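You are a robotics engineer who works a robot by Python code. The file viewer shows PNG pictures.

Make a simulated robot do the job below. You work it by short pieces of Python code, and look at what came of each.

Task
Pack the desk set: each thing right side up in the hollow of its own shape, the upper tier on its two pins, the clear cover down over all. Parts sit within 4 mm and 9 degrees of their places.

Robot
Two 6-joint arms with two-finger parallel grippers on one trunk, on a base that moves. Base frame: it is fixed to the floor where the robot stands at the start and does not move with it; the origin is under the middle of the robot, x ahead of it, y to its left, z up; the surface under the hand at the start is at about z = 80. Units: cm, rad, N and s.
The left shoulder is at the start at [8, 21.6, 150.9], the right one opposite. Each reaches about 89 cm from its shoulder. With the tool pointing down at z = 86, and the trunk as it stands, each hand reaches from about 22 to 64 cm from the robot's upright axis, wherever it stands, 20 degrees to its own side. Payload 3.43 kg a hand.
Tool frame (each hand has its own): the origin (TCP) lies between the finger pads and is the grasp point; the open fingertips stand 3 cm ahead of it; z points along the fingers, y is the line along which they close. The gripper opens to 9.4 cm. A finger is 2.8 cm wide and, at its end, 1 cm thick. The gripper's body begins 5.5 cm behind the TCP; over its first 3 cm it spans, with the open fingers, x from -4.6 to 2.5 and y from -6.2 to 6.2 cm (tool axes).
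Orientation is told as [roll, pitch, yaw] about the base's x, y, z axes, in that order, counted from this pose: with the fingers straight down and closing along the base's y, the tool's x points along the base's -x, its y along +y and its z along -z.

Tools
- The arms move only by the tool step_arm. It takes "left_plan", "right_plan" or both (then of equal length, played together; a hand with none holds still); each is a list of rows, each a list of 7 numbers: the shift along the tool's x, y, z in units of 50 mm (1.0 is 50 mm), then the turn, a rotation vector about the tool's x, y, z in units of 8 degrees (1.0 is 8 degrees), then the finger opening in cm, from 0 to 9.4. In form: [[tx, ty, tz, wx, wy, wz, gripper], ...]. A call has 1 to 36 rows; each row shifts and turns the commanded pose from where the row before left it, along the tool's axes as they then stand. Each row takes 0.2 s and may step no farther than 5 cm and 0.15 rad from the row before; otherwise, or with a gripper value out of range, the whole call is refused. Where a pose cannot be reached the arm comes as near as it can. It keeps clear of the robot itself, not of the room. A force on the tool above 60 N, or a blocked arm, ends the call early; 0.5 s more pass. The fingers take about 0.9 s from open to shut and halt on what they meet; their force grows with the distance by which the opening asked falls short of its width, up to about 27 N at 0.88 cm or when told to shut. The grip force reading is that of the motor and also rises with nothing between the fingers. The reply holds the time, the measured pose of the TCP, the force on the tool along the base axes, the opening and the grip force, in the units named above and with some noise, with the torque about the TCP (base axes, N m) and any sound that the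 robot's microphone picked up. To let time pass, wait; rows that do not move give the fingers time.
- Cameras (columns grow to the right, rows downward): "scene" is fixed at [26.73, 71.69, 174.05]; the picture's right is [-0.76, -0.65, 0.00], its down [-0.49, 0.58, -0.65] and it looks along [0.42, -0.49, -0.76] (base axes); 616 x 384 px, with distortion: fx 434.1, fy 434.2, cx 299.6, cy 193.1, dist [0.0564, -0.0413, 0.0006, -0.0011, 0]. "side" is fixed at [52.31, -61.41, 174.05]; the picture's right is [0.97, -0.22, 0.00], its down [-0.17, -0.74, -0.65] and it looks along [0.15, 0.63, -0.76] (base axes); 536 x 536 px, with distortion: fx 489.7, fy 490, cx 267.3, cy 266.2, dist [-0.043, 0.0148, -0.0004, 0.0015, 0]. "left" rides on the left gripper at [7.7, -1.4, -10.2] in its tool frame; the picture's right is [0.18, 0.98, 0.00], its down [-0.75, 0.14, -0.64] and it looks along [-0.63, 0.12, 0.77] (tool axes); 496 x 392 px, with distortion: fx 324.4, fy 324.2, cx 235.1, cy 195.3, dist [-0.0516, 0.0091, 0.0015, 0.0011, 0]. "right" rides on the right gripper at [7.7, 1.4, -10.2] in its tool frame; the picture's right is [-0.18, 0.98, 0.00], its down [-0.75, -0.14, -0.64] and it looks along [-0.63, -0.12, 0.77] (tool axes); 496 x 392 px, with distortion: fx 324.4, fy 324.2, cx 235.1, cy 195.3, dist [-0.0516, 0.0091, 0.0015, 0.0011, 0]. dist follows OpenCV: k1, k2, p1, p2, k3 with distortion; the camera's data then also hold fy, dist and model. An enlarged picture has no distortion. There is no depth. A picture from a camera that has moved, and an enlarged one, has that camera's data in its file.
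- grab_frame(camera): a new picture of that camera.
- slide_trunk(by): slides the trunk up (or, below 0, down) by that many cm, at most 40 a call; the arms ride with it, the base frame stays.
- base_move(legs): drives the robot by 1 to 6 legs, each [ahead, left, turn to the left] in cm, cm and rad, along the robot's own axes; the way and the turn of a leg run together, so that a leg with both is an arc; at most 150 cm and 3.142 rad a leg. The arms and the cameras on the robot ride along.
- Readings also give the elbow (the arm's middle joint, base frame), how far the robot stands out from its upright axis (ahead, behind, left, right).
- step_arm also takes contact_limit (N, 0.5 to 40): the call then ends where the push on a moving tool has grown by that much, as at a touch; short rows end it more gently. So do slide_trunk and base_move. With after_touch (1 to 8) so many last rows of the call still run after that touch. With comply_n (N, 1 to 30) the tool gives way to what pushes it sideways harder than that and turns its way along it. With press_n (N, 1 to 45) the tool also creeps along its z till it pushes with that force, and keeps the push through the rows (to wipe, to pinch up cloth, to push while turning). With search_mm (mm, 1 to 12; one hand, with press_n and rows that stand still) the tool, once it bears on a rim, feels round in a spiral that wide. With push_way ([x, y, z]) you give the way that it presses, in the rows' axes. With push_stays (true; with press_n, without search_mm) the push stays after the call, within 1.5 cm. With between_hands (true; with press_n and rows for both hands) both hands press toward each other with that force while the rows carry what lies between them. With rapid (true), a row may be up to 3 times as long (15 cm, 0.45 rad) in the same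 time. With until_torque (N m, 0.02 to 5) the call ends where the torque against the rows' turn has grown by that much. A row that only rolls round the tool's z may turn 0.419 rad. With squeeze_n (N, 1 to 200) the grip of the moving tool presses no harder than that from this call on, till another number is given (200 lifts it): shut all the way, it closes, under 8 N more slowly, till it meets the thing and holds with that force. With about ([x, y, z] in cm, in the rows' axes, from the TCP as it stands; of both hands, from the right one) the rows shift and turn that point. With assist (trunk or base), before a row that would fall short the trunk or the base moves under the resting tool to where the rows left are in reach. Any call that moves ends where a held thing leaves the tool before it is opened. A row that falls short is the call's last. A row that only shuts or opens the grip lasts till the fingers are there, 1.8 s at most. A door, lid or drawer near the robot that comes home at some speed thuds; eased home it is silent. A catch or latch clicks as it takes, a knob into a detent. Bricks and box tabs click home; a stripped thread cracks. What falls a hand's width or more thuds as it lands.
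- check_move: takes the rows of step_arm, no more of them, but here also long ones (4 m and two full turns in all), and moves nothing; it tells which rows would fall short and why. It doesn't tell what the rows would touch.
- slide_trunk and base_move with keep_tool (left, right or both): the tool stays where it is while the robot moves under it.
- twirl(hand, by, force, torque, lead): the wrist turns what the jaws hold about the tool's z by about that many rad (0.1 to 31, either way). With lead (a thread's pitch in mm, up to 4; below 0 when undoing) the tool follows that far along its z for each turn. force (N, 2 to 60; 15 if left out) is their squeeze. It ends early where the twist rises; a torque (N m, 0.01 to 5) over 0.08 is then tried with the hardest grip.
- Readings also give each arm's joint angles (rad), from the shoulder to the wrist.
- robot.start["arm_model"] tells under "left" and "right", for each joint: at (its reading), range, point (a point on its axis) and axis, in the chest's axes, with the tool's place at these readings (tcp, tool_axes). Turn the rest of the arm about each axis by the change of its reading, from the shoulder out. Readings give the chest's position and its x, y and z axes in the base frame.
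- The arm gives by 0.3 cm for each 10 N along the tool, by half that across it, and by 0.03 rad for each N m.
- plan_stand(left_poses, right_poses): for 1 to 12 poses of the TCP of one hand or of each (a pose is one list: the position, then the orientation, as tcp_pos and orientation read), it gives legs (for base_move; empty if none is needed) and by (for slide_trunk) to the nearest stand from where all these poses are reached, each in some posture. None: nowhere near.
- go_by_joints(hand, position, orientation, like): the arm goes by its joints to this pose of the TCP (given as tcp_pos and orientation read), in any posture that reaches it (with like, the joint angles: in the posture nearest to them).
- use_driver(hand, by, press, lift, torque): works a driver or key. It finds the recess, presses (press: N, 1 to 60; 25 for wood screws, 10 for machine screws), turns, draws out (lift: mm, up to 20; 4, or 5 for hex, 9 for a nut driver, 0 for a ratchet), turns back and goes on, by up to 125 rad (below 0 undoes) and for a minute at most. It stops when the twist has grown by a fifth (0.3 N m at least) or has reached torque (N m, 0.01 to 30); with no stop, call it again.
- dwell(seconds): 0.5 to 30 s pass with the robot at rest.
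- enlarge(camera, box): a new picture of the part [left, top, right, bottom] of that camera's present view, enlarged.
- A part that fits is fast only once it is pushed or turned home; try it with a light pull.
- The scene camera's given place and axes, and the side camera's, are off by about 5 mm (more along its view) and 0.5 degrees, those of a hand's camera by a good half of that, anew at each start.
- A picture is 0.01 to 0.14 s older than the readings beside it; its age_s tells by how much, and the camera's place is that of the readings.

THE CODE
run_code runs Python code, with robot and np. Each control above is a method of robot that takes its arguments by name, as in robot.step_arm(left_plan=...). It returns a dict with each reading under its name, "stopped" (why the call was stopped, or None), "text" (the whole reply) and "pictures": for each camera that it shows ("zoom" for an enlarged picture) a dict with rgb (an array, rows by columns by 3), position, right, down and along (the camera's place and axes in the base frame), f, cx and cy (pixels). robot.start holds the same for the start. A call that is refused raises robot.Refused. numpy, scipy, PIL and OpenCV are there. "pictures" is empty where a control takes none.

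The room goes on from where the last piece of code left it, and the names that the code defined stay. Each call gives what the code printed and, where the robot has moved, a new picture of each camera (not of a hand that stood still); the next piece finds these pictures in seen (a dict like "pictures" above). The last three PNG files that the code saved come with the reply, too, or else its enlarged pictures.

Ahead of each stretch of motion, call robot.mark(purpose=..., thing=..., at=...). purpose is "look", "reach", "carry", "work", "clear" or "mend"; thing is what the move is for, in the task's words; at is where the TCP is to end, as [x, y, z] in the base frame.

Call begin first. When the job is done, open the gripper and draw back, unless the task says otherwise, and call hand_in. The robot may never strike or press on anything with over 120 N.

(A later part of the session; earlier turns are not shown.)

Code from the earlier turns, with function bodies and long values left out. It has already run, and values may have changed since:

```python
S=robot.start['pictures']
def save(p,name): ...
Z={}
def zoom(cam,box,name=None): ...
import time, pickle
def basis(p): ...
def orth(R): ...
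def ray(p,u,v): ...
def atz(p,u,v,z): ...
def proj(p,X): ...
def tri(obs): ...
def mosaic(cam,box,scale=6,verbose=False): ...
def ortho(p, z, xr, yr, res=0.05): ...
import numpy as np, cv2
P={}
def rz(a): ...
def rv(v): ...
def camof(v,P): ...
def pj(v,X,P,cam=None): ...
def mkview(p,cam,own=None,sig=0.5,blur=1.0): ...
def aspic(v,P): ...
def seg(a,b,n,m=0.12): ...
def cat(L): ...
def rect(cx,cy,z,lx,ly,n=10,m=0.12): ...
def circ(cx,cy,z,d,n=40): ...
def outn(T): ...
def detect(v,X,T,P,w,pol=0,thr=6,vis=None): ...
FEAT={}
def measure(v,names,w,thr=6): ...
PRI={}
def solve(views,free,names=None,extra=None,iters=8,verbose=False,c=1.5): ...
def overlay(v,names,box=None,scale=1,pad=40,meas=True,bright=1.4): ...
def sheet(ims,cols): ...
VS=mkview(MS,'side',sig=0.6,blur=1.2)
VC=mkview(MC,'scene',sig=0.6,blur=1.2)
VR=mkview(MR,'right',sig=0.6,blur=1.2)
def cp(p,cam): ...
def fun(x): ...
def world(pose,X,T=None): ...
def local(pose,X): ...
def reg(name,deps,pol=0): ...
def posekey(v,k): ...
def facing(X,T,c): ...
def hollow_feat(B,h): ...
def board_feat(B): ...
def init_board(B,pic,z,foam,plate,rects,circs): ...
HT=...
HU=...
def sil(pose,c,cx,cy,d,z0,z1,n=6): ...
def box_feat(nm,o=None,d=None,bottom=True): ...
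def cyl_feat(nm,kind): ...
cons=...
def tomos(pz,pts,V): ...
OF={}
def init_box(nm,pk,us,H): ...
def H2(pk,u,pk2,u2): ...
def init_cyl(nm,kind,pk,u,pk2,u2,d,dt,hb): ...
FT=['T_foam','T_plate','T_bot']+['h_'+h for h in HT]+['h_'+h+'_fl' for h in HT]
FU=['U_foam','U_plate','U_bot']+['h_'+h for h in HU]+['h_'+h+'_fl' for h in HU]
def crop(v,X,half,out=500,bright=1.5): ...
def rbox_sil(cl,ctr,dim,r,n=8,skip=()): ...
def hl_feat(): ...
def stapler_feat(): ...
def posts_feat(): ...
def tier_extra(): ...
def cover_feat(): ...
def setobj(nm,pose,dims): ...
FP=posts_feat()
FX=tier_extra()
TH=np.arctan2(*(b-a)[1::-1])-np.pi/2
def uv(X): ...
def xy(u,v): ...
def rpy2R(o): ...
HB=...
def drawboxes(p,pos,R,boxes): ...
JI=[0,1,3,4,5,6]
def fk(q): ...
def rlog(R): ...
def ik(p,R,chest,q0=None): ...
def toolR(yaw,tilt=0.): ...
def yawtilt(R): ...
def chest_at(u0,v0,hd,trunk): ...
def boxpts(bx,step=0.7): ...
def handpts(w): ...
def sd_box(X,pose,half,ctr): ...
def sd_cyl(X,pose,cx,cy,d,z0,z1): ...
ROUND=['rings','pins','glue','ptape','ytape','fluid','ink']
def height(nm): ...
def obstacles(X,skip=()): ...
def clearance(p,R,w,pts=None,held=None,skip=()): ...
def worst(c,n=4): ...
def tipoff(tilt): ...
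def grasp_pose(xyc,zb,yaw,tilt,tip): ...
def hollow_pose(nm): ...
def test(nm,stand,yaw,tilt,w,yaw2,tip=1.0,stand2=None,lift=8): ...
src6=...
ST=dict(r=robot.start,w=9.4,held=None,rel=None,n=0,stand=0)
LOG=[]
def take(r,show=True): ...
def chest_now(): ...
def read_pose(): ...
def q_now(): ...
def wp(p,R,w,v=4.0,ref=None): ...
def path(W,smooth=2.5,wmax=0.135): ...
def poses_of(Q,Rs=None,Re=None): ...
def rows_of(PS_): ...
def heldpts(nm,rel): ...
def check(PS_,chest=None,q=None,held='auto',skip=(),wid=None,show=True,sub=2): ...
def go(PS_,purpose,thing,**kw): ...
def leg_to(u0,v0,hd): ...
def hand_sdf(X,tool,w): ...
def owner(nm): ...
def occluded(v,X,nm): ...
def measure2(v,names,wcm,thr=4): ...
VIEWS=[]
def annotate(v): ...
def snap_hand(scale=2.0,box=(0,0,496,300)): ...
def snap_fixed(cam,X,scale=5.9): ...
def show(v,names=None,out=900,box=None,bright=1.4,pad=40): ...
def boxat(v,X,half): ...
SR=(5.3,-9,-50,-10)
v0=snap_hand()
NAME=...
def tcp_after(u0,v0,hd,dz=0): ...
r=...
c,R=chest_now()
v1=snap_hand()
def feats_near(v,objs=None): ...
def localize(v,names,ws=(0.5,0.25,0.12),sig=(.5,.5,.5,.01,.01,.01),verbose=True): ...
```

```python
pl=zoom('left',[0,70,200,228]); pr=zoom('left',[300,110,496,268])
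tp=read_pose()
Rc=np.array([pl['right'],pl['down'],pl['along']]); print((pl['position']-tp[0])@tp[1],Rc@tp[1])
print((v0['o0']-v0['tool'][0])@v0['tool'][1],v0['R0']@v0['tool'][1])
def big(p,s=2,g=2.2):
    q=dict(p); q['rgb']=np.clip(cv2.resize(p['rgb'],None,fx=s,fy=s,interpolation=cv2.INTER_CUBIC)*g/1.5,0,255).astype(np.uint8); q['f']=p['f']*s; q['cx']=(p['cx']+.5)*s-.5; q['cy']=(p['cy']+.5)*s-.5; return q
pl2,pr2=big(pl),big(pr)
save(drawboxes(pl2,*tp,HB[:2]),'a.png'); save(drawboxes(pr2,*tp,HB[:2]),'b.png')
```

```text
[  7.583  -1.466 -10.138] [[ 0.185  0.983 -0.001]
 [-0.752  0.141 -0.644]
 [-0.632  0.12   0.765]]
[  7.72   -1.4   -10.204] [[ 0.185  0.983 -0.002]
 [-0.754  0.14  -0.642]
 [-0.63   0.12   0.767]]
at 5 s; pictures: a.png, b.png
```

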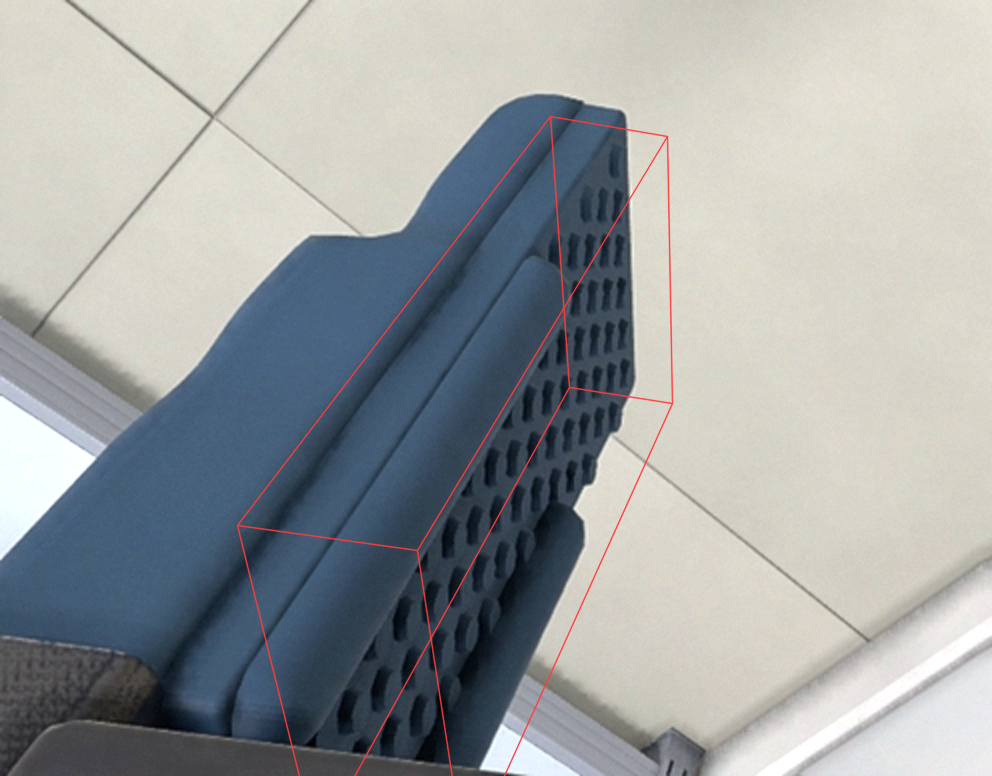

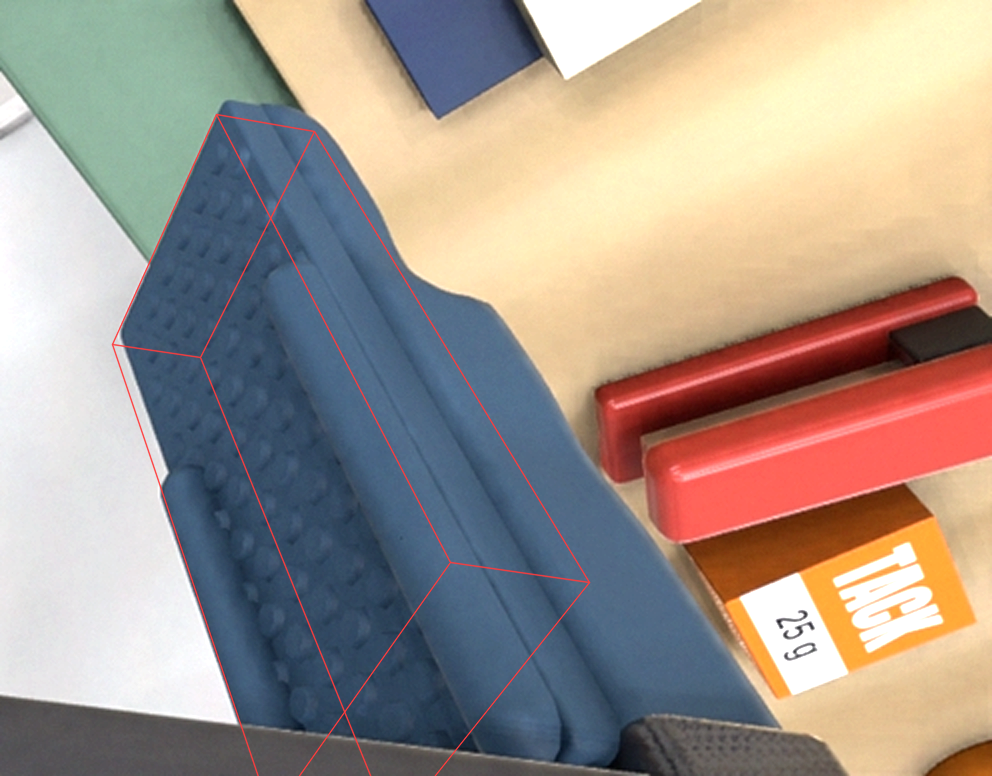

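```python
MOUNT=[np.array([7.68,-1.42,-10.18]),orth(v0['R0']@v0['tool'][1]+v1['R0']@v1['tool'][1])]
def tool_from_cam(p):
    Rc=orth(np.array([p['right'],p['down'],p['along']])); R=Rc.T@MOUNT[1]; return np.array(p['position'])-R@MOUNT[0],R
def cur(): return tool_from_cam(ST['r']['pictures']['left']) if 'left' in ST['r'].get('pictures',{}) else tool_from_cam(robot.grab_frame(camera='left')['pictures']['left'])
def plan(wps,smooth=2.5,start=None,w0=None):
    """wps: list of (p,R,opening,speed)"""
    p0,Rs=start or cur(); W=[wp(p0,Rs,ST['w'] if w0 is None else w0)]
    for p,R,w,v in wps: W.append(wp(p,R,w,v,ref=W[-1][3]))
    return poses_of(path(W,smooth),Rs,wps[-1][1])
def nearyaw(y,ref,period): return ref+(y-ref+period/2)%period-period/2
UP=np.array([0,0,1.])
G={}
def gpose(nm):
    g=G[nm]; o=P['o_'+nm]
    yaw=TH+np.radians(g['yaw']) if nm in ROUND or g.get('free') else nearyaw(o[2],TH+np.radians(g['yaw']),np.pi/2)
    return grasp_pose(o[:2]+g.get('off',0),o[3],yaw,np.radians(g['tilt']),g['tip'])
G['tack']=dict(yaw=0,tilt=0,tip=0.9,w=5.6)
p,R=gpose('tack'); print(cur()[0],p)
PP=plan([(p+UP*5.5,R,5.6,4.2),(p+UP*4,R,5.6,2.5)]); check(PP); print(robot.check_move(left_plan=rows_of(PP))['text'])
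go(PP,'reach',NAME['tack']); ST['w']=5.6
print(cur()[0]-PP[-1][0],rlog(cur()[1]@PP[-1][1].T))
v2=snap_hand(); sd=localize(v2,feats_near(v2)); print(P[v2['own']],sd)
save(show(v2,out=1100),'a.png')
```

```text
[ 46.203 -35.262  94.338] [ 74.763 -34.27   84.885]
rows 10, ik err 0.00, joint margin 0.01 (j4,row 1), max dq/row 0.20 | fing:stapler 3.20@10, fing:tack 3.25@10, fing:ytape 4.30@10, fing:staples 4.56@10, fing:table 4.90@10, fing:U 7.43@5, fing:glue 8.21@10
every row is in reach
t 8.0 stopped None tcp [74.87, -34.12, 88.72] [-0.003, -0.003, -0.264] F [0.0, 0.4, -0.4] M [0.01, -0.01, 0.02] w 5.63 grip 0.0 chest [2.86, -10.02, 141.05]
  > left joints allow a turn about the tool's z of: [3.142, -2.793]
   read - aim [ 0.11  0.15 -0.16] [-0.004 -0.002  0.002]
[-0.031 -0.038 -0.036] [-0.004 -0.001  0.001]
n 175 median |r| 0.37 frac>3 0.08 it 7
[ 0.223  0.359  0.557 -0.006 -0.002 -0.   ] {'v3': array([0.024, 0.028, 0.014, 0.001, 0.001, 0.001])}
at 8 s; pictures: scene, left, side, a.png
```

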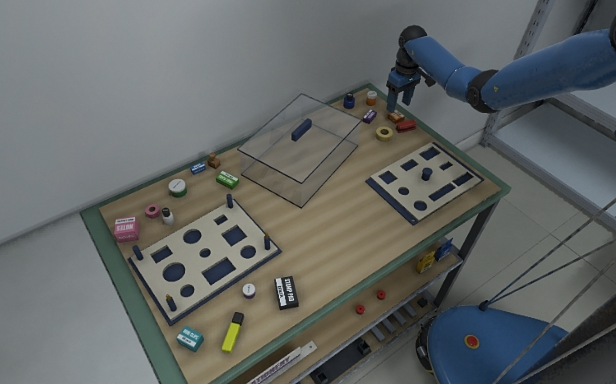

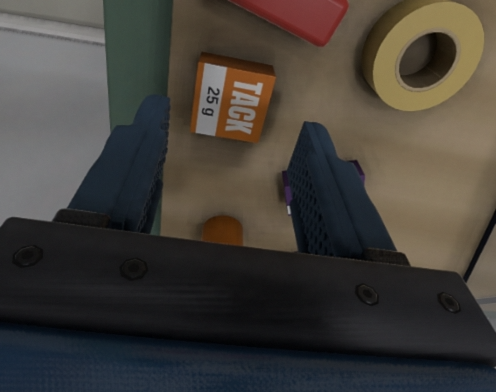

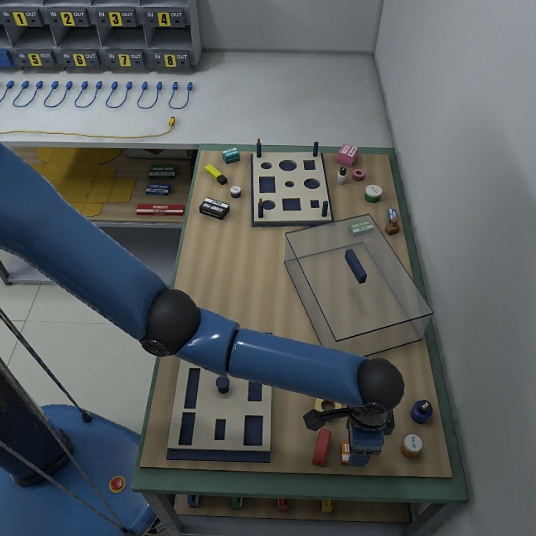

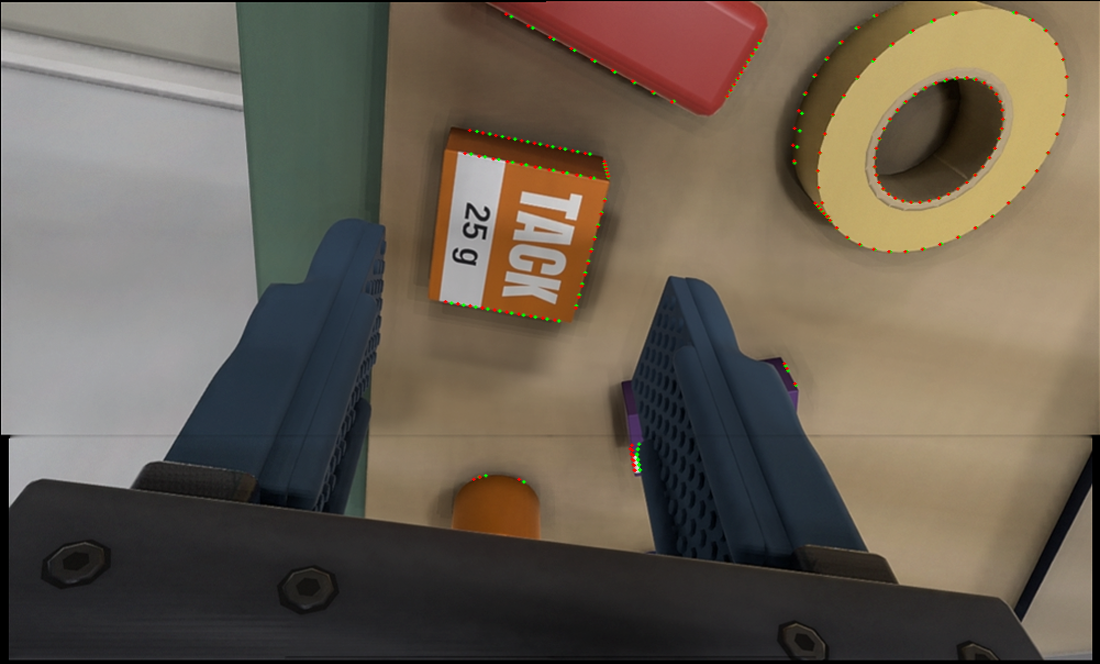

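```python
def mosaic(cam,box,scale=6,verbose=False):
    H,W={'side':(536,536),'scene':(384,616),'left':(392,496),'right':(392,496)}[cam]
    tw,th=W/scale,H/scale; tiles=[]
    nx=max(1,int(np.ceil((box[2]-box[0]-tw)/(tw*0.85)))+1); ny=max(1,int(np.ceil((box[3]-box[1]-th)/(th*0.85)))+1)
    for x in np.linspace(box[0],max(box[0],box[2]-tw),nx):
        for y in np.linspace(box[1],max(box[1],box[3]-th),ny):
            x0=int(min(x,W-tw)); y0=int(min(y,H-th))
            tiles.append(robot.enlarge(camera=cam,box=[x0,y0,min(W,x0+int(round(tw))),min(H,y0+int(round(th)))])['pictures']['zoom'])
    F=np.median([t['f'] for t in tiles]); xs=[];ys=[]
    for t in tiles:
        h,w_=t['rgb'].shape[:2]; xs+=[-t['cx']/t['f']*F,(w_-1-t['cx'])/t['f']*F]; ys+=[-t['cy']/t['f']*F,(h-1-t['cy'])/t['f']*F]
    cx=-np.floor(min(xs));cy=-np.floor(min(ys));Wm=int(max(xs)+cx)+1;Hm=int(max(ys)+cy)+1
    acc=np.zeros((Hm,Wm,3),np.float32);ws=np.zeros((Hm,Wm),np.float32)
    for t in tiles:
        h,w_=t['rgb'].shape[:2]; wy=np.minimum(np.arange(h),np.arange(h)[::-1]);wx=np.minimum(np.arange(w_),np.arange(w_)[::-1])
        w=(np.clip((wy[:,None]-2)/40.,0,1)*np.clip((wx[None,:]-2)/40.,0,1)).astype(np.float32)
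        s=F/t['f'];M=np.array([[s,0,cx-s*t['cx']],[0,s,cy-s*t['cy']]]); ww=cv2.warpAffine(w,M,(Wm,Hm))
        acc+=cv2.warpAffine(t['rgb'].astype(np.float32),M,(Wm,Hm),flags=cv2.INTER_CUBIC,borderMode=cv2.BORDER_REPLICATE)*ww[...,None];ws+=ww
    out={k:tiles[0][k] for k in ['position','right','down','along']}
    out.update(f=F,cx=cx,cy=cy,rgb=np.clip(acc/np.maximum(ws,1e-6)[...,None],0,255).astype(np.uint8)); return out
print([Z[k]['rgb'].shape for k in ('r_up','c_base','s_base')])
for v in (v0,v1,v2): v['tool']=tool_from_cam(dict(position=v['o0'],right=v['R0'][0],down=v['R0'][1],along=v['R0'][2]))
ALLO=[n for n in OF]
OWN=np.array([.02,.02,.02,.0005,.0005,.0005])
def bundle(views,objs,boards='TU',dims=True,own=OWN,iters=6):
    free={k:None for k in ['side','scene','right','left','zt']}
    for B in boards: free[B]=[0,1,2,3]
    if dims: free.update({k:None for k in ['Tdim','Udim']}); free.update({'h_'+h:list(range(2,len(P['h_'+h]))) for h in HT+HU})
    ex=list(cons)
    for n in objs:
        free['o_'+n]=[0,1,3] if n in ROUND else [0,1,2,3]
        if dims: free['d_'+n]=None
        ex.append((lambda n=n:np.array([(P['o_'+n][3]-P['zt'][0])/.005]),['o_'+n,'zt']))
    for v in views:
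        if v.get('own'): free[v['own']]=None; PRI[v['own']]=(np.zeros(6),own)
    return solve(views,free,extra=ex,verbose=True,iters=iters)
P['left'][:]=P[v2['own']]
for v in (v0,v1,v2): P[v['own']][:]=0
measure2(v0,OF['pad']+OF['rings']+OF['hl']+['T_plate','T_bot','T_foam'],0.4); v0['meas']={k:v0['meas'][k] for k in OF['pad']+OF['rings']+OF['hl']+['T_plate','T_bot','T_foam']}
t0=time.time()
for w in (0.2,0.1):
    sd=bundle([VS,VC,VR,v0,v1,v2],ALLO)
    for v in (v0,v1,v2): measure2(v,list(v['meas']),w)
sd=bundle([VS,VC,VR,v0,v1,v2],ALLO); print(time.time()-t0)
for k in ['side','scene','right','left','zt','T','U','Tdim','Udim','v1','v2','v3','o_tack','d_tack']: print(k,P[k],sd[k])
save(sheet([show(v1),show(v2)],1),'a.png')
```

```text
[(388, 496, 3), (385, 616, 3), (536, 536, 3)]
n 6484 median |r| 0.22 frac>3 0.04 it 5
n 6517 median |r| 0.21 frac>3 0.034 it 5
n 6526 median |r| 0.21 frac>3 0.032 it 5
40.462079763412476
side [-0.101  0.377 -0.393  0.002  0.001  0.004] [0.051 0.104 0.119 0.    0.    0.   ]
scene [ 0.195 -0.009 -0.418 -0.006 -0.001  0.003] [0.056 0.106 0.123 0.    0.    0.   ]
right [-0.219  0.001 -0.026  0.002 -0.003  0.001] [0.042 0.101 0.121 0.001 0.001 0.001]
left [ 0.049  0.272  0.493 -0.002 -0.002  0.   ] [0.039 0.1   0.12  0.001 0.001 0.001]
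zt [80.996] [0.153]
T [82.358 41.797 -0.192 82.395  0.     0.   ] [0.046 0.046 0.001 0.153]
U [ 53.527 -16.248  -0.249  82.181   0.      0.   ] [0.033 0.035 0.001 0.152]
Tdim [20.595 29.623 22.137 31.287  0.888  0.473] [0.017 0.018 0.015 0.019 0.005 0.012]
Udim [19.407 24.805 19.422 28.418  0.786  0.405] [0.011 0.009 0.023 0.008 0.005 0.014]
v1 [-0.017  0.017  0.001  0.     0.001 -0.   ] [0.019 0.019 0.019 0.    0.    0.   ]
v2 [-0.006 -0.     0.007  0.     0.    -0.   ] [0.02  0.019 0.018 0.    0.    0.   ]
v3 [ 0.024 -0.013 -0.006 -0.    -0.001  0.   ] [0.018 0.018 0.018 0.    0.    0.   ]
o_tack [ 74.69  -34.414   1.303  80.995   0.      0.   ] [0.036 0.043 0.002 0.153]
d_tack [3.874 3.88  1.755] [0.006 0.007 0.01 ]
at 8 s; pictures: a.png
```

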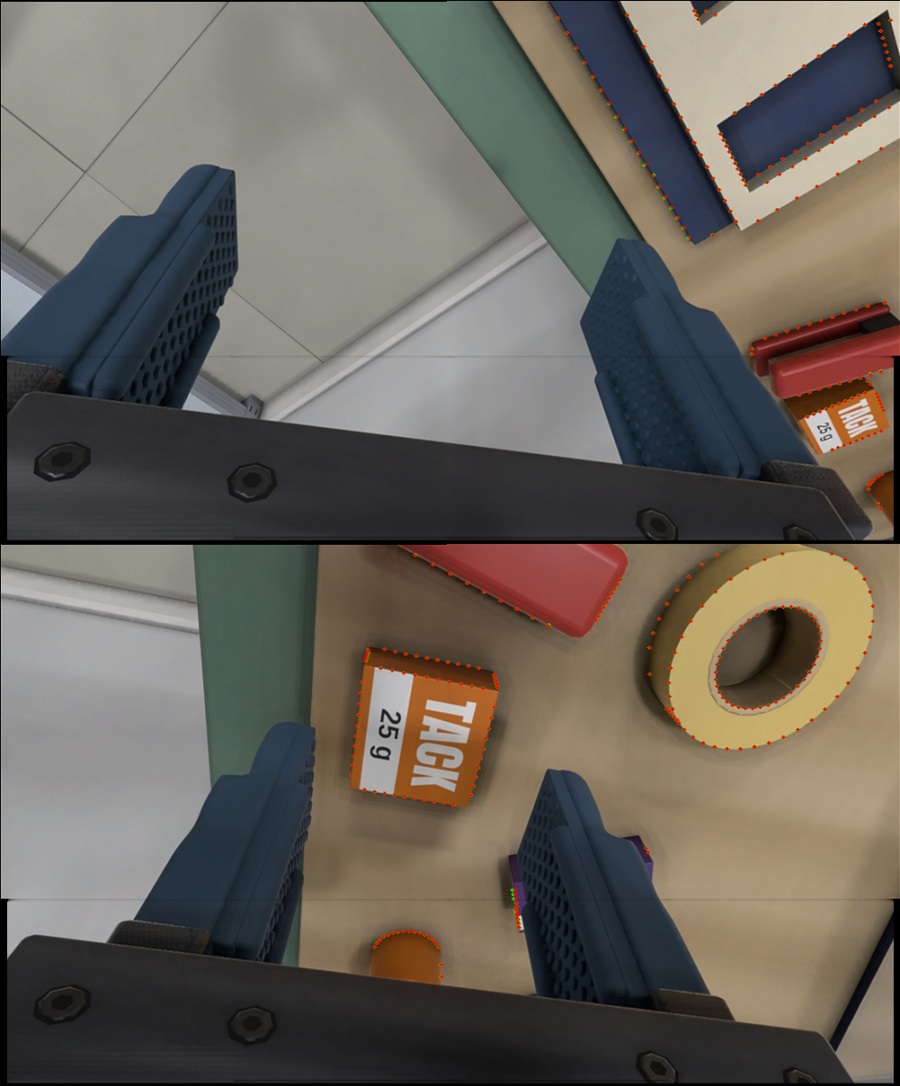

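```python
def annotate(v):
    v['tool']=cur(); v['w']=ST['r']['left_width']; v['stand']=ST['stand']; co,cR=chest_now(); v['arm']=fk(q_now())[2]@cR.T+co; v['read']=LOG[-1] if LOG else None; return v
tp=cur(); X=tp[0]-UP*2
fs=snap_fixed('side',X); fc=snap_fixed('scene',X)
w=5.6
FB=[((-1.4,1.4),(-w/2-1,-w/2),(0,3)),((-1.4,1.4),(w/2,w/2+1),(0,3))]
CS=crop(fs,X+[0,-2,0],4.5,800,bright=1.6); CC=crop(fc,X,4.5,800,bright=1.6)
save(sheet([drawboxes(CS,*tp,FB),drawboxes(CC,*tp,FB)],2),'a.png')
```

```text
at 8 s; pictures: a.png
```

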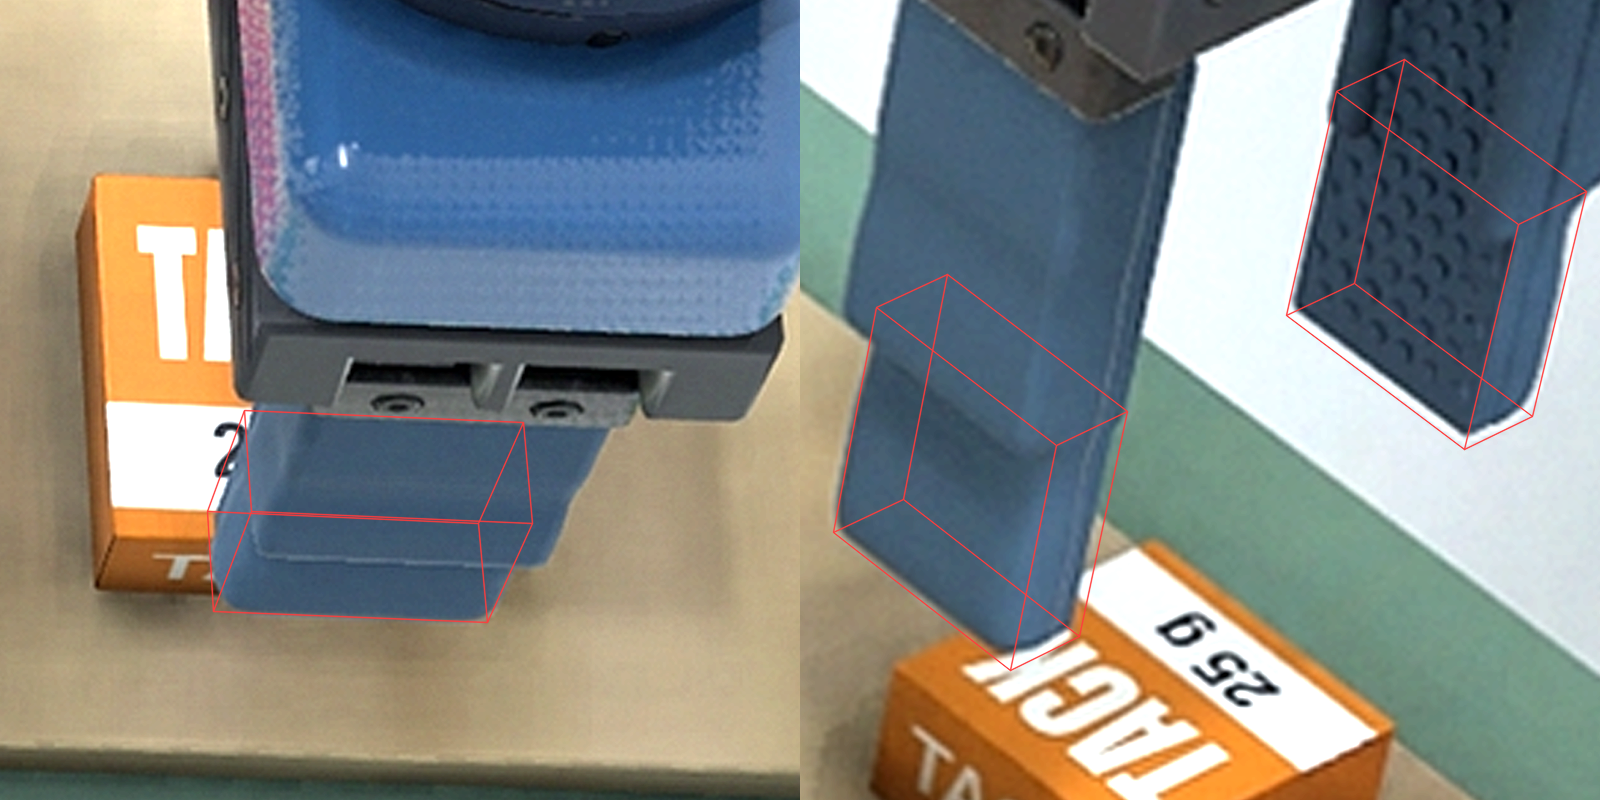

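```python
def width_of(nm):
    d=P['d_'+nm]
    if 'gw' in G[nm]: return G[nm]['gw']
    if nm in ROUND: return d[0]
    y,t=yawtilt(gpose(nm)[1]); return d[1] if abs(np.sin(y-P['o_'+nm][2]))<0.7 else d[0]
def grasp(nm,sq=15):
    p,R=gpose(nm); w=G[nm]['w']
    PP=plan([(p,R,w,1.6)],smooth=2.0); q,best,mm,e=check(PP,skip=())
    bad={k:v for k,v in best.items() if v[0]<0.15}
    assert not bad and mm[0]>0.0 and e<0.05,bad
    PP=PP+[(p,R,0.0)]
    r=go(PP,'reach',NAME[nm],squeeze_n=sq); ST['w']=0.0
    print('cam - aim',cur()[0]-p,rlog(cur()[1]@R.T),'expected width',round(width_of(nm),2))
    return r
G['tack']['tip']=0.85
grasp('tack')
g=robot.grab_frame(camera='left')
v3=snap_hand()
```

```text
rows 5, ik err 0.00, joint margin 0.46 (j4,row 1), max dq/row 0.07 | fing:tack 0.84@4, fing:table 0.85@5, fing:stapler 2.30@5, fing:ytape 2.79@5, fing:staples 3.12@5, body:stapler 6.74@5, body:ytape 7.46@5
t 10.7 stopped None tcp [74.86, -34.3, 84.99] [0.003, 0.007, -0.273] F [0.2, -1.1, 1.0] M [-0.02, 0.0, -0.01] w 3.85 grip 13.3 chest [2.85, -10.01, 141.05]
  > left joints allow a turn about the tool's z of: [3.142, -2.793]
   read - aim [0.17 0.11 0.15] [ 0.005  0.006 -0.005]
cam - aim [ 0.079 -0.016 -0.004] [ 0.004  0.009 -0.006] expected width 3.87
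at 11 s; pictures: scene, left, side, 151_zoom.png, 152_zoom.png, 153_zoom.png
```

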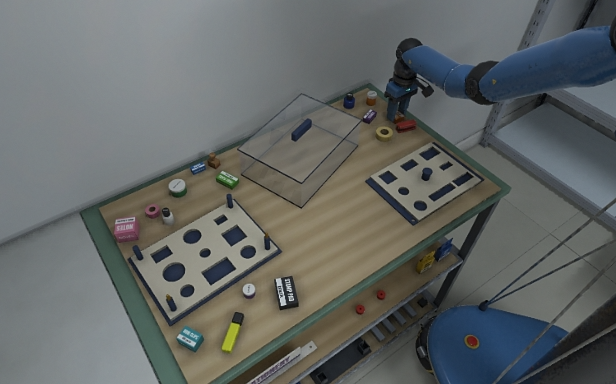

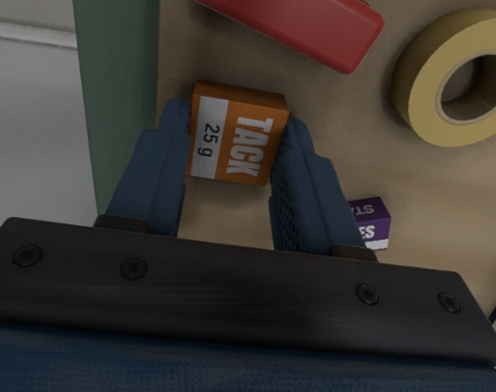

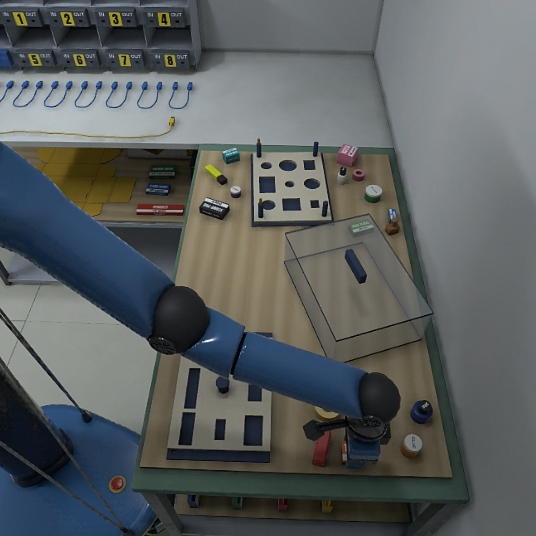

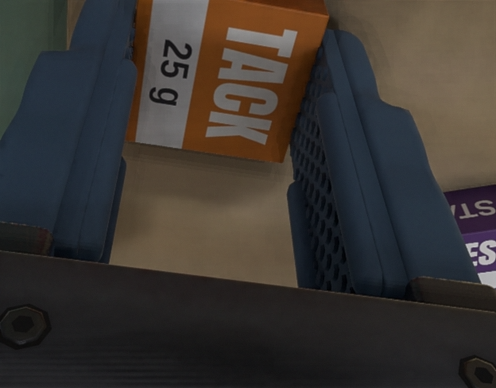

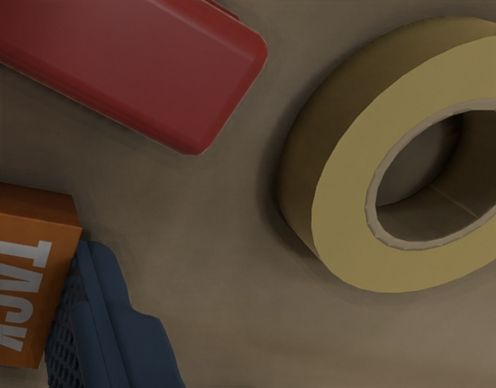

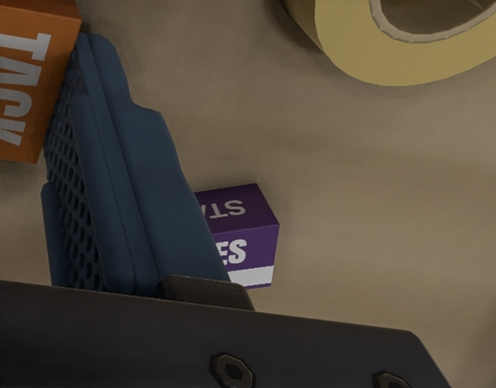

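```python
def poseR(o): return rv([o[4],o[5],0])@rz(o[2])
def posep(o): return np.array([o[0],o[1],o[3]])
def topose(p,R,yaw_ref=None):
    z=R[:,2]; ax=np.cross([0,0,1.],z); s=np.linalg.norm(ax); r=ax/s*np.arctan2(s,z[2]) if s>1e-9 else np.zeros(3)
    Rz=rv(-r)@R; y=np.arctan2(Rz[1,0],Rz[0,0])
    if yaw_ref is not None: y=nearyaw(y,yaw_ref,2*np.pi)
    return np.array([p[0],p[1],y,p[2],r[0],r[1]])
def vtool(v):
    """tool pose implied by a localized hand view"""
    R,o=camof(v,P); d=P['left']; R0_=rv(d[3:6]).T@R; o0=o-R0_.T@d[:3]
    return tool_from_cam(dict(position=o0,right=R0_[0],down=R0_[1],along=R0_[2]))
def inhand(nm,v,fitdims=True,sig=(.03,.03,.03,.001,.001,.001)):
    others=[n for n in OF if n!=nm]
    localize(v,feats_near(v,others),ws=(0.15,0.08),sig=sig)
    o=P['o_'+nm]; old=o.copy(); t=v['tool']; ey=t[1][:,1]
    o[:2]+=ey[:2]*((t[0][:2]+ (t[1][:2,2]*2.6)-o[:2])@ey[:2])
    d0=P['d_'+nm].copy(); PRI['d_'+nm]=(d0,np.full(len(d0),0.02)); PRI.pop('o_'+nm,None)
    for w in (0.2,0.1,0.06):
        measure2(v,OF[nm],w); fr={'o_'+nm:[0,1] if nm in ROUND else [0,1,2]}
        if fitdims and w<0.2: fr['d_'+nm]=None
        sd=solve([v],fr,names=OF[nm],verbose=w<0.07)
    t=vtool(v); ST['held']=nm; ST['rel']=(t[1].T@(posep(o)-t[0]),t[1].T@poseR(o))
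    print('own',P[v['own']],'moved',(o-old)[:3],'dims',P['d_'+nm],'was',d0,'rel',ST['rel'][0],'yaw rel',round(nearyaw(o[2]-yawtilt(t[1])[0],0,np.pi/2),4))
def place_pose(nm,yaw_deg,dz,rel=None):
    """tool pose that puts the held thing dz above the floor of its hollow, level"""
    rel=rel or ST['rel']; X,hy,B=hollow_pose(nm); tgt=TH+np.radians(yaw_deg)
    ty=yawtilt(rel[1].T)[0]   # tool yaw when the thing has yaw 0
    if nm in ROUND: oy=tgt-ty
    else:
        sq=abs(P['d_'+nm][0]-P['d_'+nm][1])<0.1; oy=nearyaw(hy,tgt-ty,np.pi/2 if sq else np.pi)
    Rb=rv([P[B][4],P[B][5],0]); R=Rb@rz(oy)@rel[1].T
    return X+Rb@UP*dz-R@rel[0],R
inhand('tack',v3)
save(show(v3,out=1100),'a.png')
G['tack']['yaw2']=0
p0,Rs=cur(); p,R=place_pose('tack',0,0.8+0.6)
PP=plan([(p0+UP*5,Rs,0,2.5),(p+UP*3,R,0,4.2),(p,R,0,1.5)]); check(PP)
```

```text
n 109 median |r| 0.29 frac>3 0.0 it 2
n 55 median |r| 0.22 frac>3 0.0 it 2
own [-0.005  0.036 -0.027  0.002 -0.002  0.001] moved [ 0.095  0.03  -0.004] dims [3.87  3.898 1.76 ] was [3.874 3.88  1.755] rel [-0.006  0.019  3.903] yaw rel 0.0003
rows 14, ik err 0.00, joint margin 0.16 (j4,row 10), max dq/row 0.17 | held:table 0.10@1, held:U 0.61@14, fing:table 0.99@1, fing:U 1.50@14, held:stapler 1.76@4, fing:stapler 2.38@1, held:ytape 2.82@7
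at 11 s; pictures: a.png
```

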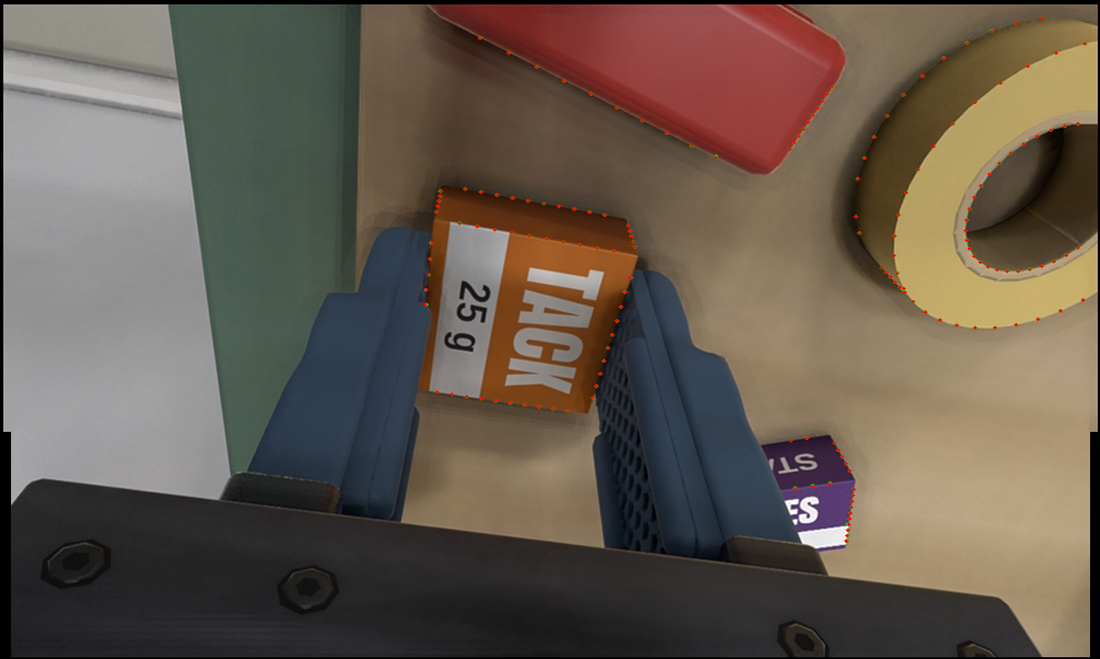

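```python
CMD=[cur()[0]-np.array([0.048,-0.054,-0.04]),rv(-np.array([0,0.008,-0.005]))@cur()[1]]
ERR=[]
def go(PS_,purpose,thing,**kw):
    rows=rows_of(PS_); robot.mark(purpose=purpose,thing=thing,at=[round(float(x),2) for x in PS_[-1][0]])
    r=robot.step_arm(left_plan=rows,**kw); ST['r']=r; LOG.append({k:v for k,v in r.items() if k!='pictures'})
    print('t',r['t'],'STOPPED '+str(r['stopped']) if r['stopped'] else 'ok','F',r['left_ft_force'],'M',r['left_moment'],'w',r['left_width'],'grip',r['left_grasp_force'],'chest z',r['chest position'][2],'q',q_now())
    known=('t:','left_','right_','trunk travel','robot x','stands out','chest ','left joints allow')
    for l in r['text'].split('\n'):
        if l.strip() and not l.startswith(known): print('  >',l)
    for x in rows: CMD[0]=CMD[0]+CMD[1]@np.array(x[:3])*5; CMD[1]=CMD[1]@rv(np.array(x[3:6])*np.radians(8))
    p,R=cur(); ST['w']=rows[-1][6]; ERR.append((p,R,CMD[0].copy(),CMD[1].copy(),q_now(),r['stopped']))
    print('   cam-aim',(p-PS_[-1][0]).round(3),rlog(R@PS_[-1][1].T).round(4),' cam-cmd',(p-CMD[0]).round(3),rlog(R@CMD[1].T).round(4))
    if r['stopped']: CMD[0],CMD[1]=p.copy(),R.copy()
    return r
def set_held(tool):
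    nm=ST['held']; rel=ST['rel']; P['o_'+nm][:]=topose(tool[0]+tool[1]@rel[0],tool[1]@rel[1])
def offs(nm):
    """thing's bottom centre and axes in its hollow's frame"""
    X,hy,B=hollow_pose(nm); o=P['o_'+nm]; Rb=poseR(P[B]); d=Rb.T@(posep(o)-X); z=Rb.T@poseR(o)[:,2]
    dy=0 if nm in ROUND else nearyaw(o[2]-P[B][2],0,np.pi/2)
    return d,dy,z[:2]
def board_feats(B): return (FT+FP) if B=='T' else (FU+FX)
def look_hover(fixed=True,scale=2.0):
    nm=ST['held']; X,hy,B=hollow_pose(nm); v=snap_hand(scale); set_held(v['tool'])
    bf=board_feats(B); vs=[v]
    if fixed:
        for cam in ('side','scene'): vs.append(snap_fixed(cam,X+UP))
    # board first (the fixed cameras tell if it has slid), then the camera
    b0=P[B].copy(); PRI[B]=(b0,np.array([.1,.1,.005,1,1,1])); PRI[v['own']]=(np.zeros(6),np.array([.1,.1,.1,.003,.003,.003]))
    for w in (0.25,0.12,0.07):
        for u in vs: measure2(u,bf,w if u is v else max(w,0.12))
        solve(vs,{B:[0,1,2],v['own']:None},names=bf); set_held(vtool(v))
    PRI.pop(B); move_with(B,b0)
    print('board moved',(P[B]-b0)[:3],'own',P[v['own']]); t=vtool(v); print('by grasp  ',*offs(nm))
    k='o_'+nm; o0=P[k].copy(); PRI[k]=(o0,np.array([.1,.1,.02,.03,.01,.01])); fr={k:[0,1,3,4,5] if nm in ROUND else None}
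    for w in (0.12,0.07): measure2(v,OF[nm],w); sd=solve([v],fr,names=OF[nm])
    print('hand cam  ',*offs(nm))
    if fixed:
        for w in (0.12,):
            for u in vs[1:]: measure2(u,OF[nm],w)
        sd=solve(vs,fr,names=OF[nm],verbose=True); print('all cams  ',*offs(nm),'sd',sd[k],[sum(len(u['meas'][f][0]) for f in OF[nm]) for u in vs])
    PRI.pop(k); ST['rel']=(t[1].T@(posep(P[k])-t[0]),t[1].T@poseR(P[k])); ST['vt']=t
    save(sheet([show(v,out=760)]+[show(u,out=380,box=boxat(u,X+UP*1.5,5)) for u in vs[1:]][:0],1),'a.png')
    if fixed: save(sheet([show(u,out=500,box=boxat(u,X+UP*1.5,5.5)) for u in vs[1:]],2),'b.png')
    return vs
PLACED=[]
def move_with(B,b0):
    for n in PLACED:
        if (n in HT)==(B=='T'):
            o=P['o_'+n]; Rd=poseR(P[B])@poseR(b0).T; o[:]=topose(posep(P[B])+Rd@(posep(o)-posep(b0)),Rd@poseR(o),o[2])
go(PP,'carry',NAME['tack'])
vs=look_hover()
```

```text
t 13.8 ok F [0.4, -0.3, 0.4] M [-0.01, -0.01, -0.01] w 3.85 grip 13.3 chest z 141.06 q [ 1.094  0.009  1.751 -0.009 -1.756 -0.208]
   cam-aim [-0.201 -0.037  0.077] [ 0.002 -0.009  0.002]  cam-cmd [-0.014 -0.026  0.141] [ 0.002 -0.001 -0.003]
board moved [-0.008  0.011  0.   ] own [-0.055 -0.091  0.007 -0.    -0.003  0.   ]
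by grasp   [-0.2   -0.108  1.413] 0.003012076151318155 [-0.008 -0.006]
hand cam   [-0.197 -0.102  1.406] 0.0025008608762888684 [-0.009 -0.007]
n 100 median |r| 0.36 frac>3 0.02 it 4
all cams   [-0.207 -0.109  1.426] 0.0010507344454118162 [-0.005 -0.004] sd [0.005 0.008 0.002 0.009 0.005 0.004] [54, 9, 37]
at 14 s; pictures: scene, left, side, a.png, b.png
```

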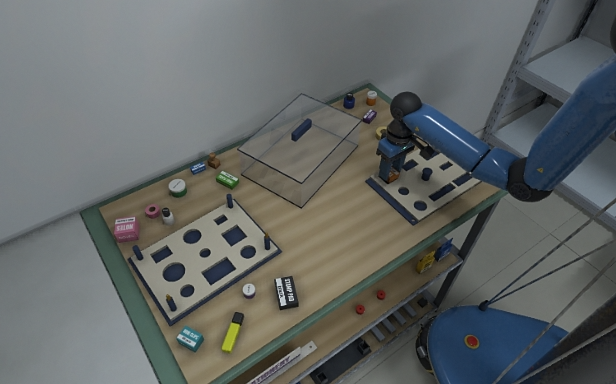

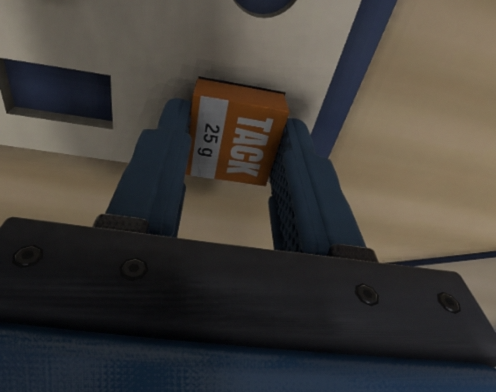

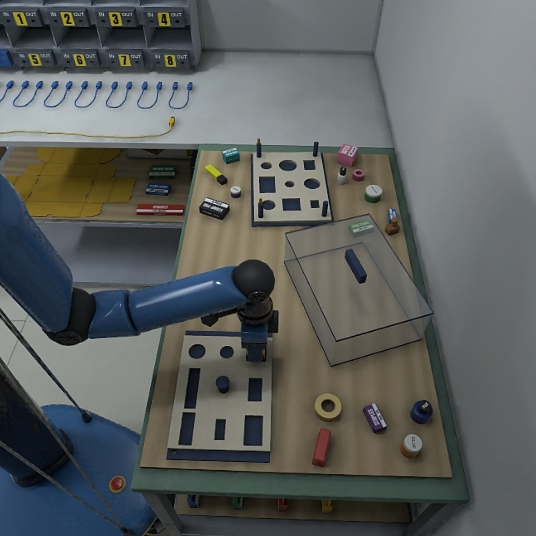

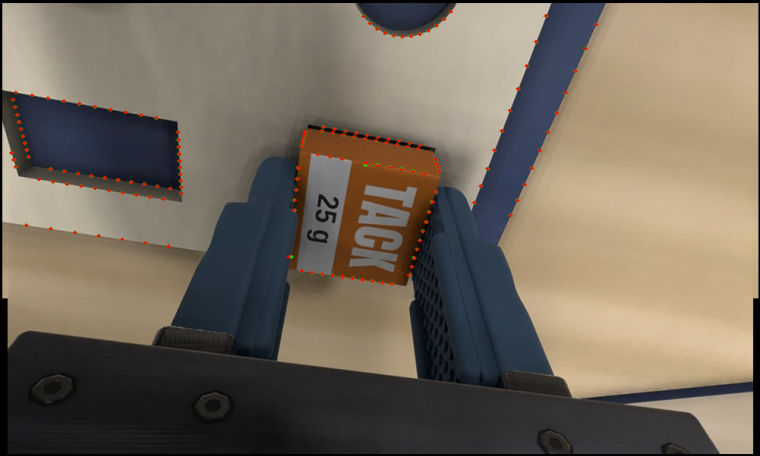

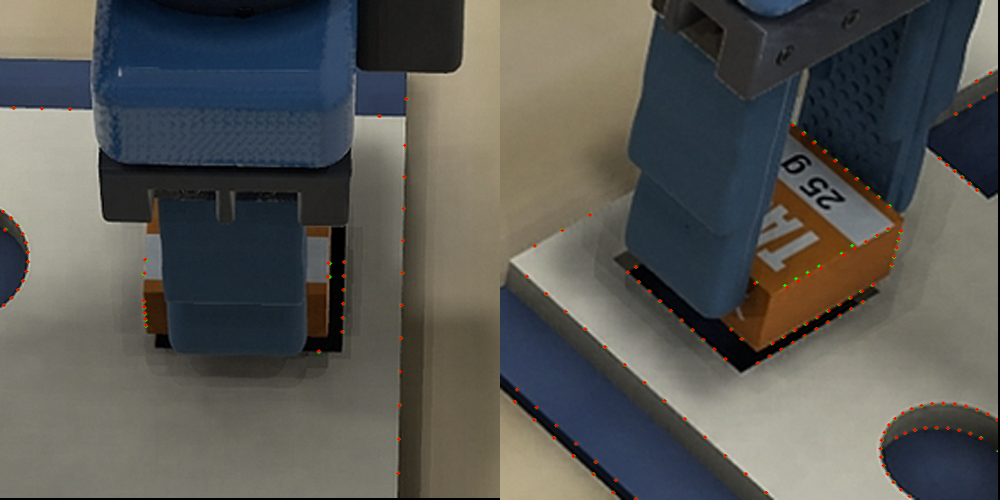

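```python
def rim(nm): return P[('T' if nm in HT else 'U')+'dim'][4]
def est_tool():
    """best estimate of the tool in map terms: camera reading plus the last visual correction"""
    p,R=cur(); c=ST.get('corr',(np.zeros(3),np.eye(3))); return p+c[0],c[1]@R
def setcorr():
    p,R=cur(); t=ST['vt']; ST['corr']=(t[0]-p,t[1]@R.T)
def align(dz,v=0.5,level=0.7):
    nm=ST['held']; t=est_tool(); y=np.degrees(yawtilt(t[1])[0]-TH); p,R=place_pose(nm,y,dz)
    # level only in part: the tilt estimate is noisy
    e=rlog(R@t[1].T); e[:2]*=level; R2=rv(e)@t[1]; p=p+(R-R2)@ST['rel'][0]
    return plan([(p,R2,0,v)],smooth=1.0,start=t)
def predict():
    set_held(est_tool()); d,dy,z=offs(ST['held']); print('   now off',d.round(3),'yaw %.4f'%dy,'tilt',z.round(3),'over rim %.2f'%(d[2]-rim(ST['held']))); return d,dy
setcorr()
PP=align(rim('tack')+0.15); print(len(PP)-1)
go(PP,'carry',NAME['tack']); predict()
```

```text
3
t 14.7 ok F [0.4, 0.2, -1.0] M [0.01, 0.0, -0.03] w 3.85 grip 12.4 chest z 141.05 q [ 1.098  0.017  1.723 -0.002 -1.745 -0.211]
   cam-aim [ 0.013 -0.066 -0.145] [-0.006  0.003 -0.002]  cam-cmd [-0.068 -0.11  -0.068] [-0.002  0.001 -0.004]
   now off [-0.038 -0.114  0.726] yaw -0.0005 tilt [-0.     0.003] over rim -0.06
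at 15 s; pictures: scene, left, side
```

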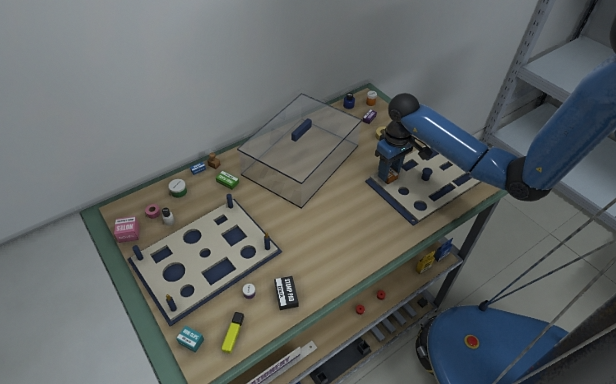

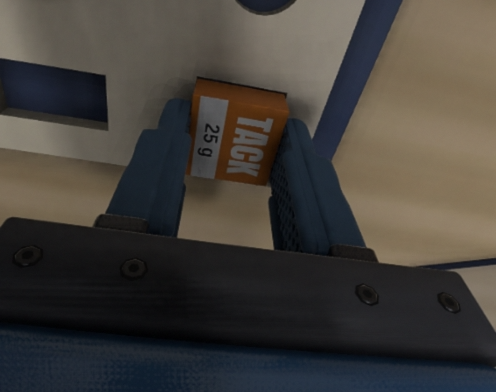

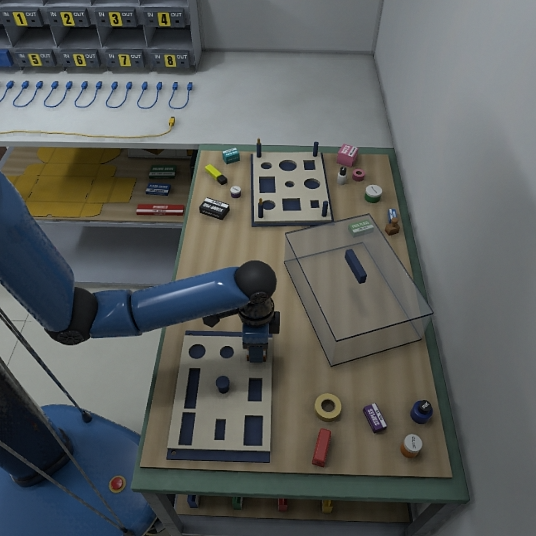

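```python
vs=look_hover(); setcorr(); print(ST['corr'][0])
```

```text
board moved [-0.001  0.001  0.   ] own [-0.015  0.01  -0.089  0.001 -0.004  0.001]
by grasp   [-0.024 -0.05   0.869] 0.0012124423421617792 [-0.     0.003]
hand cam   [-0.017 -0.049  0.862] 0.0012701719629375496 [-0.004  0.003]
n 102 median |r| 0.4 frac>3 0.108 it 3
all cams   [-0.028 -0.06   0.882] -0.001068024562107972 [-0.002  0.007] sd [0.005 0.007 0.002 0.009 0.005 0.003] [55, 9, 38]
[-0.041  0.037  0.079]
at 15 s; pictures: a.png, b.png
```

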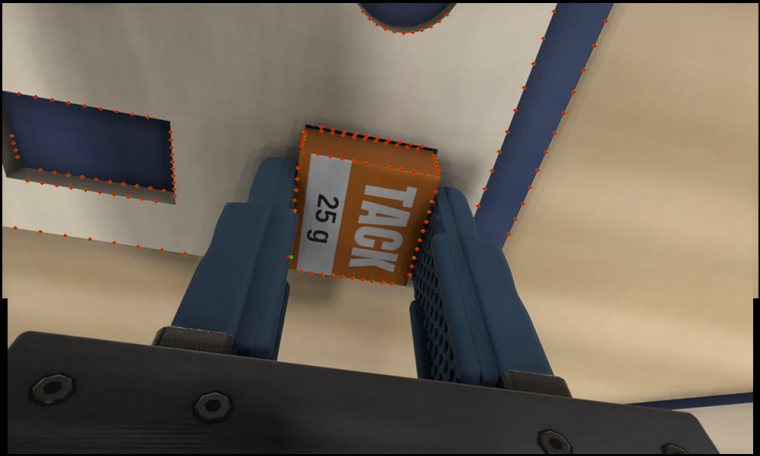

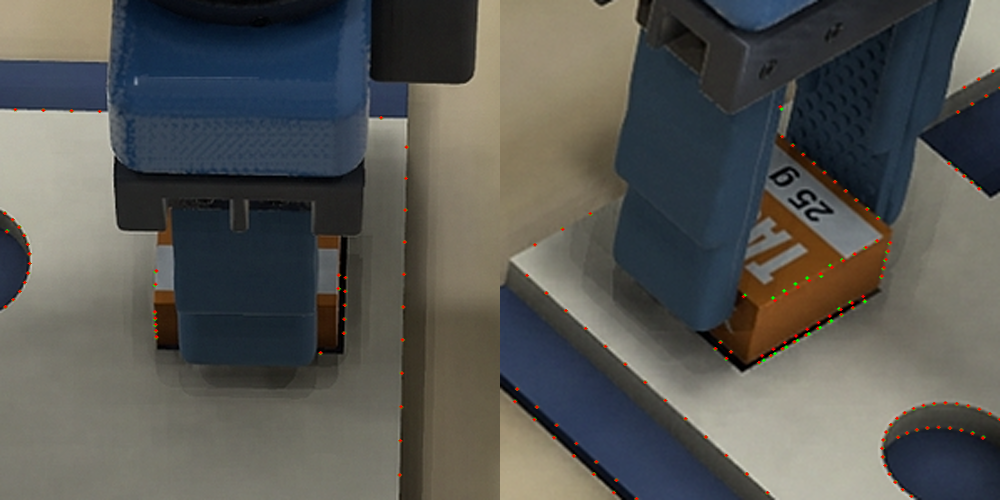

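```python
def insert(dz_end=0.03,limit=4,v=0.2):
    nm=ST['held']; t=est_tool(); set_held(t); d,dy,z=offs(nm); y=np.degrees(yawtilt(t[1])[0]-TH)
    def tgt(dz):
        p,R=place_pose(nm,y,dz); e=rlog(R@t[1].T); e[:2]*=0.5; R2=rv(e)@t[1]; return p+(R-R2)@ST['rel'][0],R2
    over=d[2]-rim(nm); W=[]
    if over>0.02: W.append((*tgt(rim(nm)+over*0.45),0,0.25))
    W.append((*tgt(dz_end),0,v))
    PP=plan(W,smooth=0.8,start=t); r=go(PP,'carry',NAME[nm],contact_limit=limit); predict(); return r
insert()
```

```text
t 16.2 ok F [-0.4, 0.4, -0.8] M [-0.01, -0.01, -0.01] w 3.85 grip 12.6 chest z 141.05 q [ 1.101  0.017  1.696 -0.002 -1.719 -0.215]
   cam-aim [ 0.01   0.143 -0.067] [-0.005  0.001 -0.004]  cam-cmd [-0.1    0.071 -0.056] [-0.004  0.001 -0.004]
   now off [-0.072  0.157  0.042] yaw -0.0004 tilt [-0.001  0.006] over rim -0.74
at 16 s; pictures: scene, left, side
```

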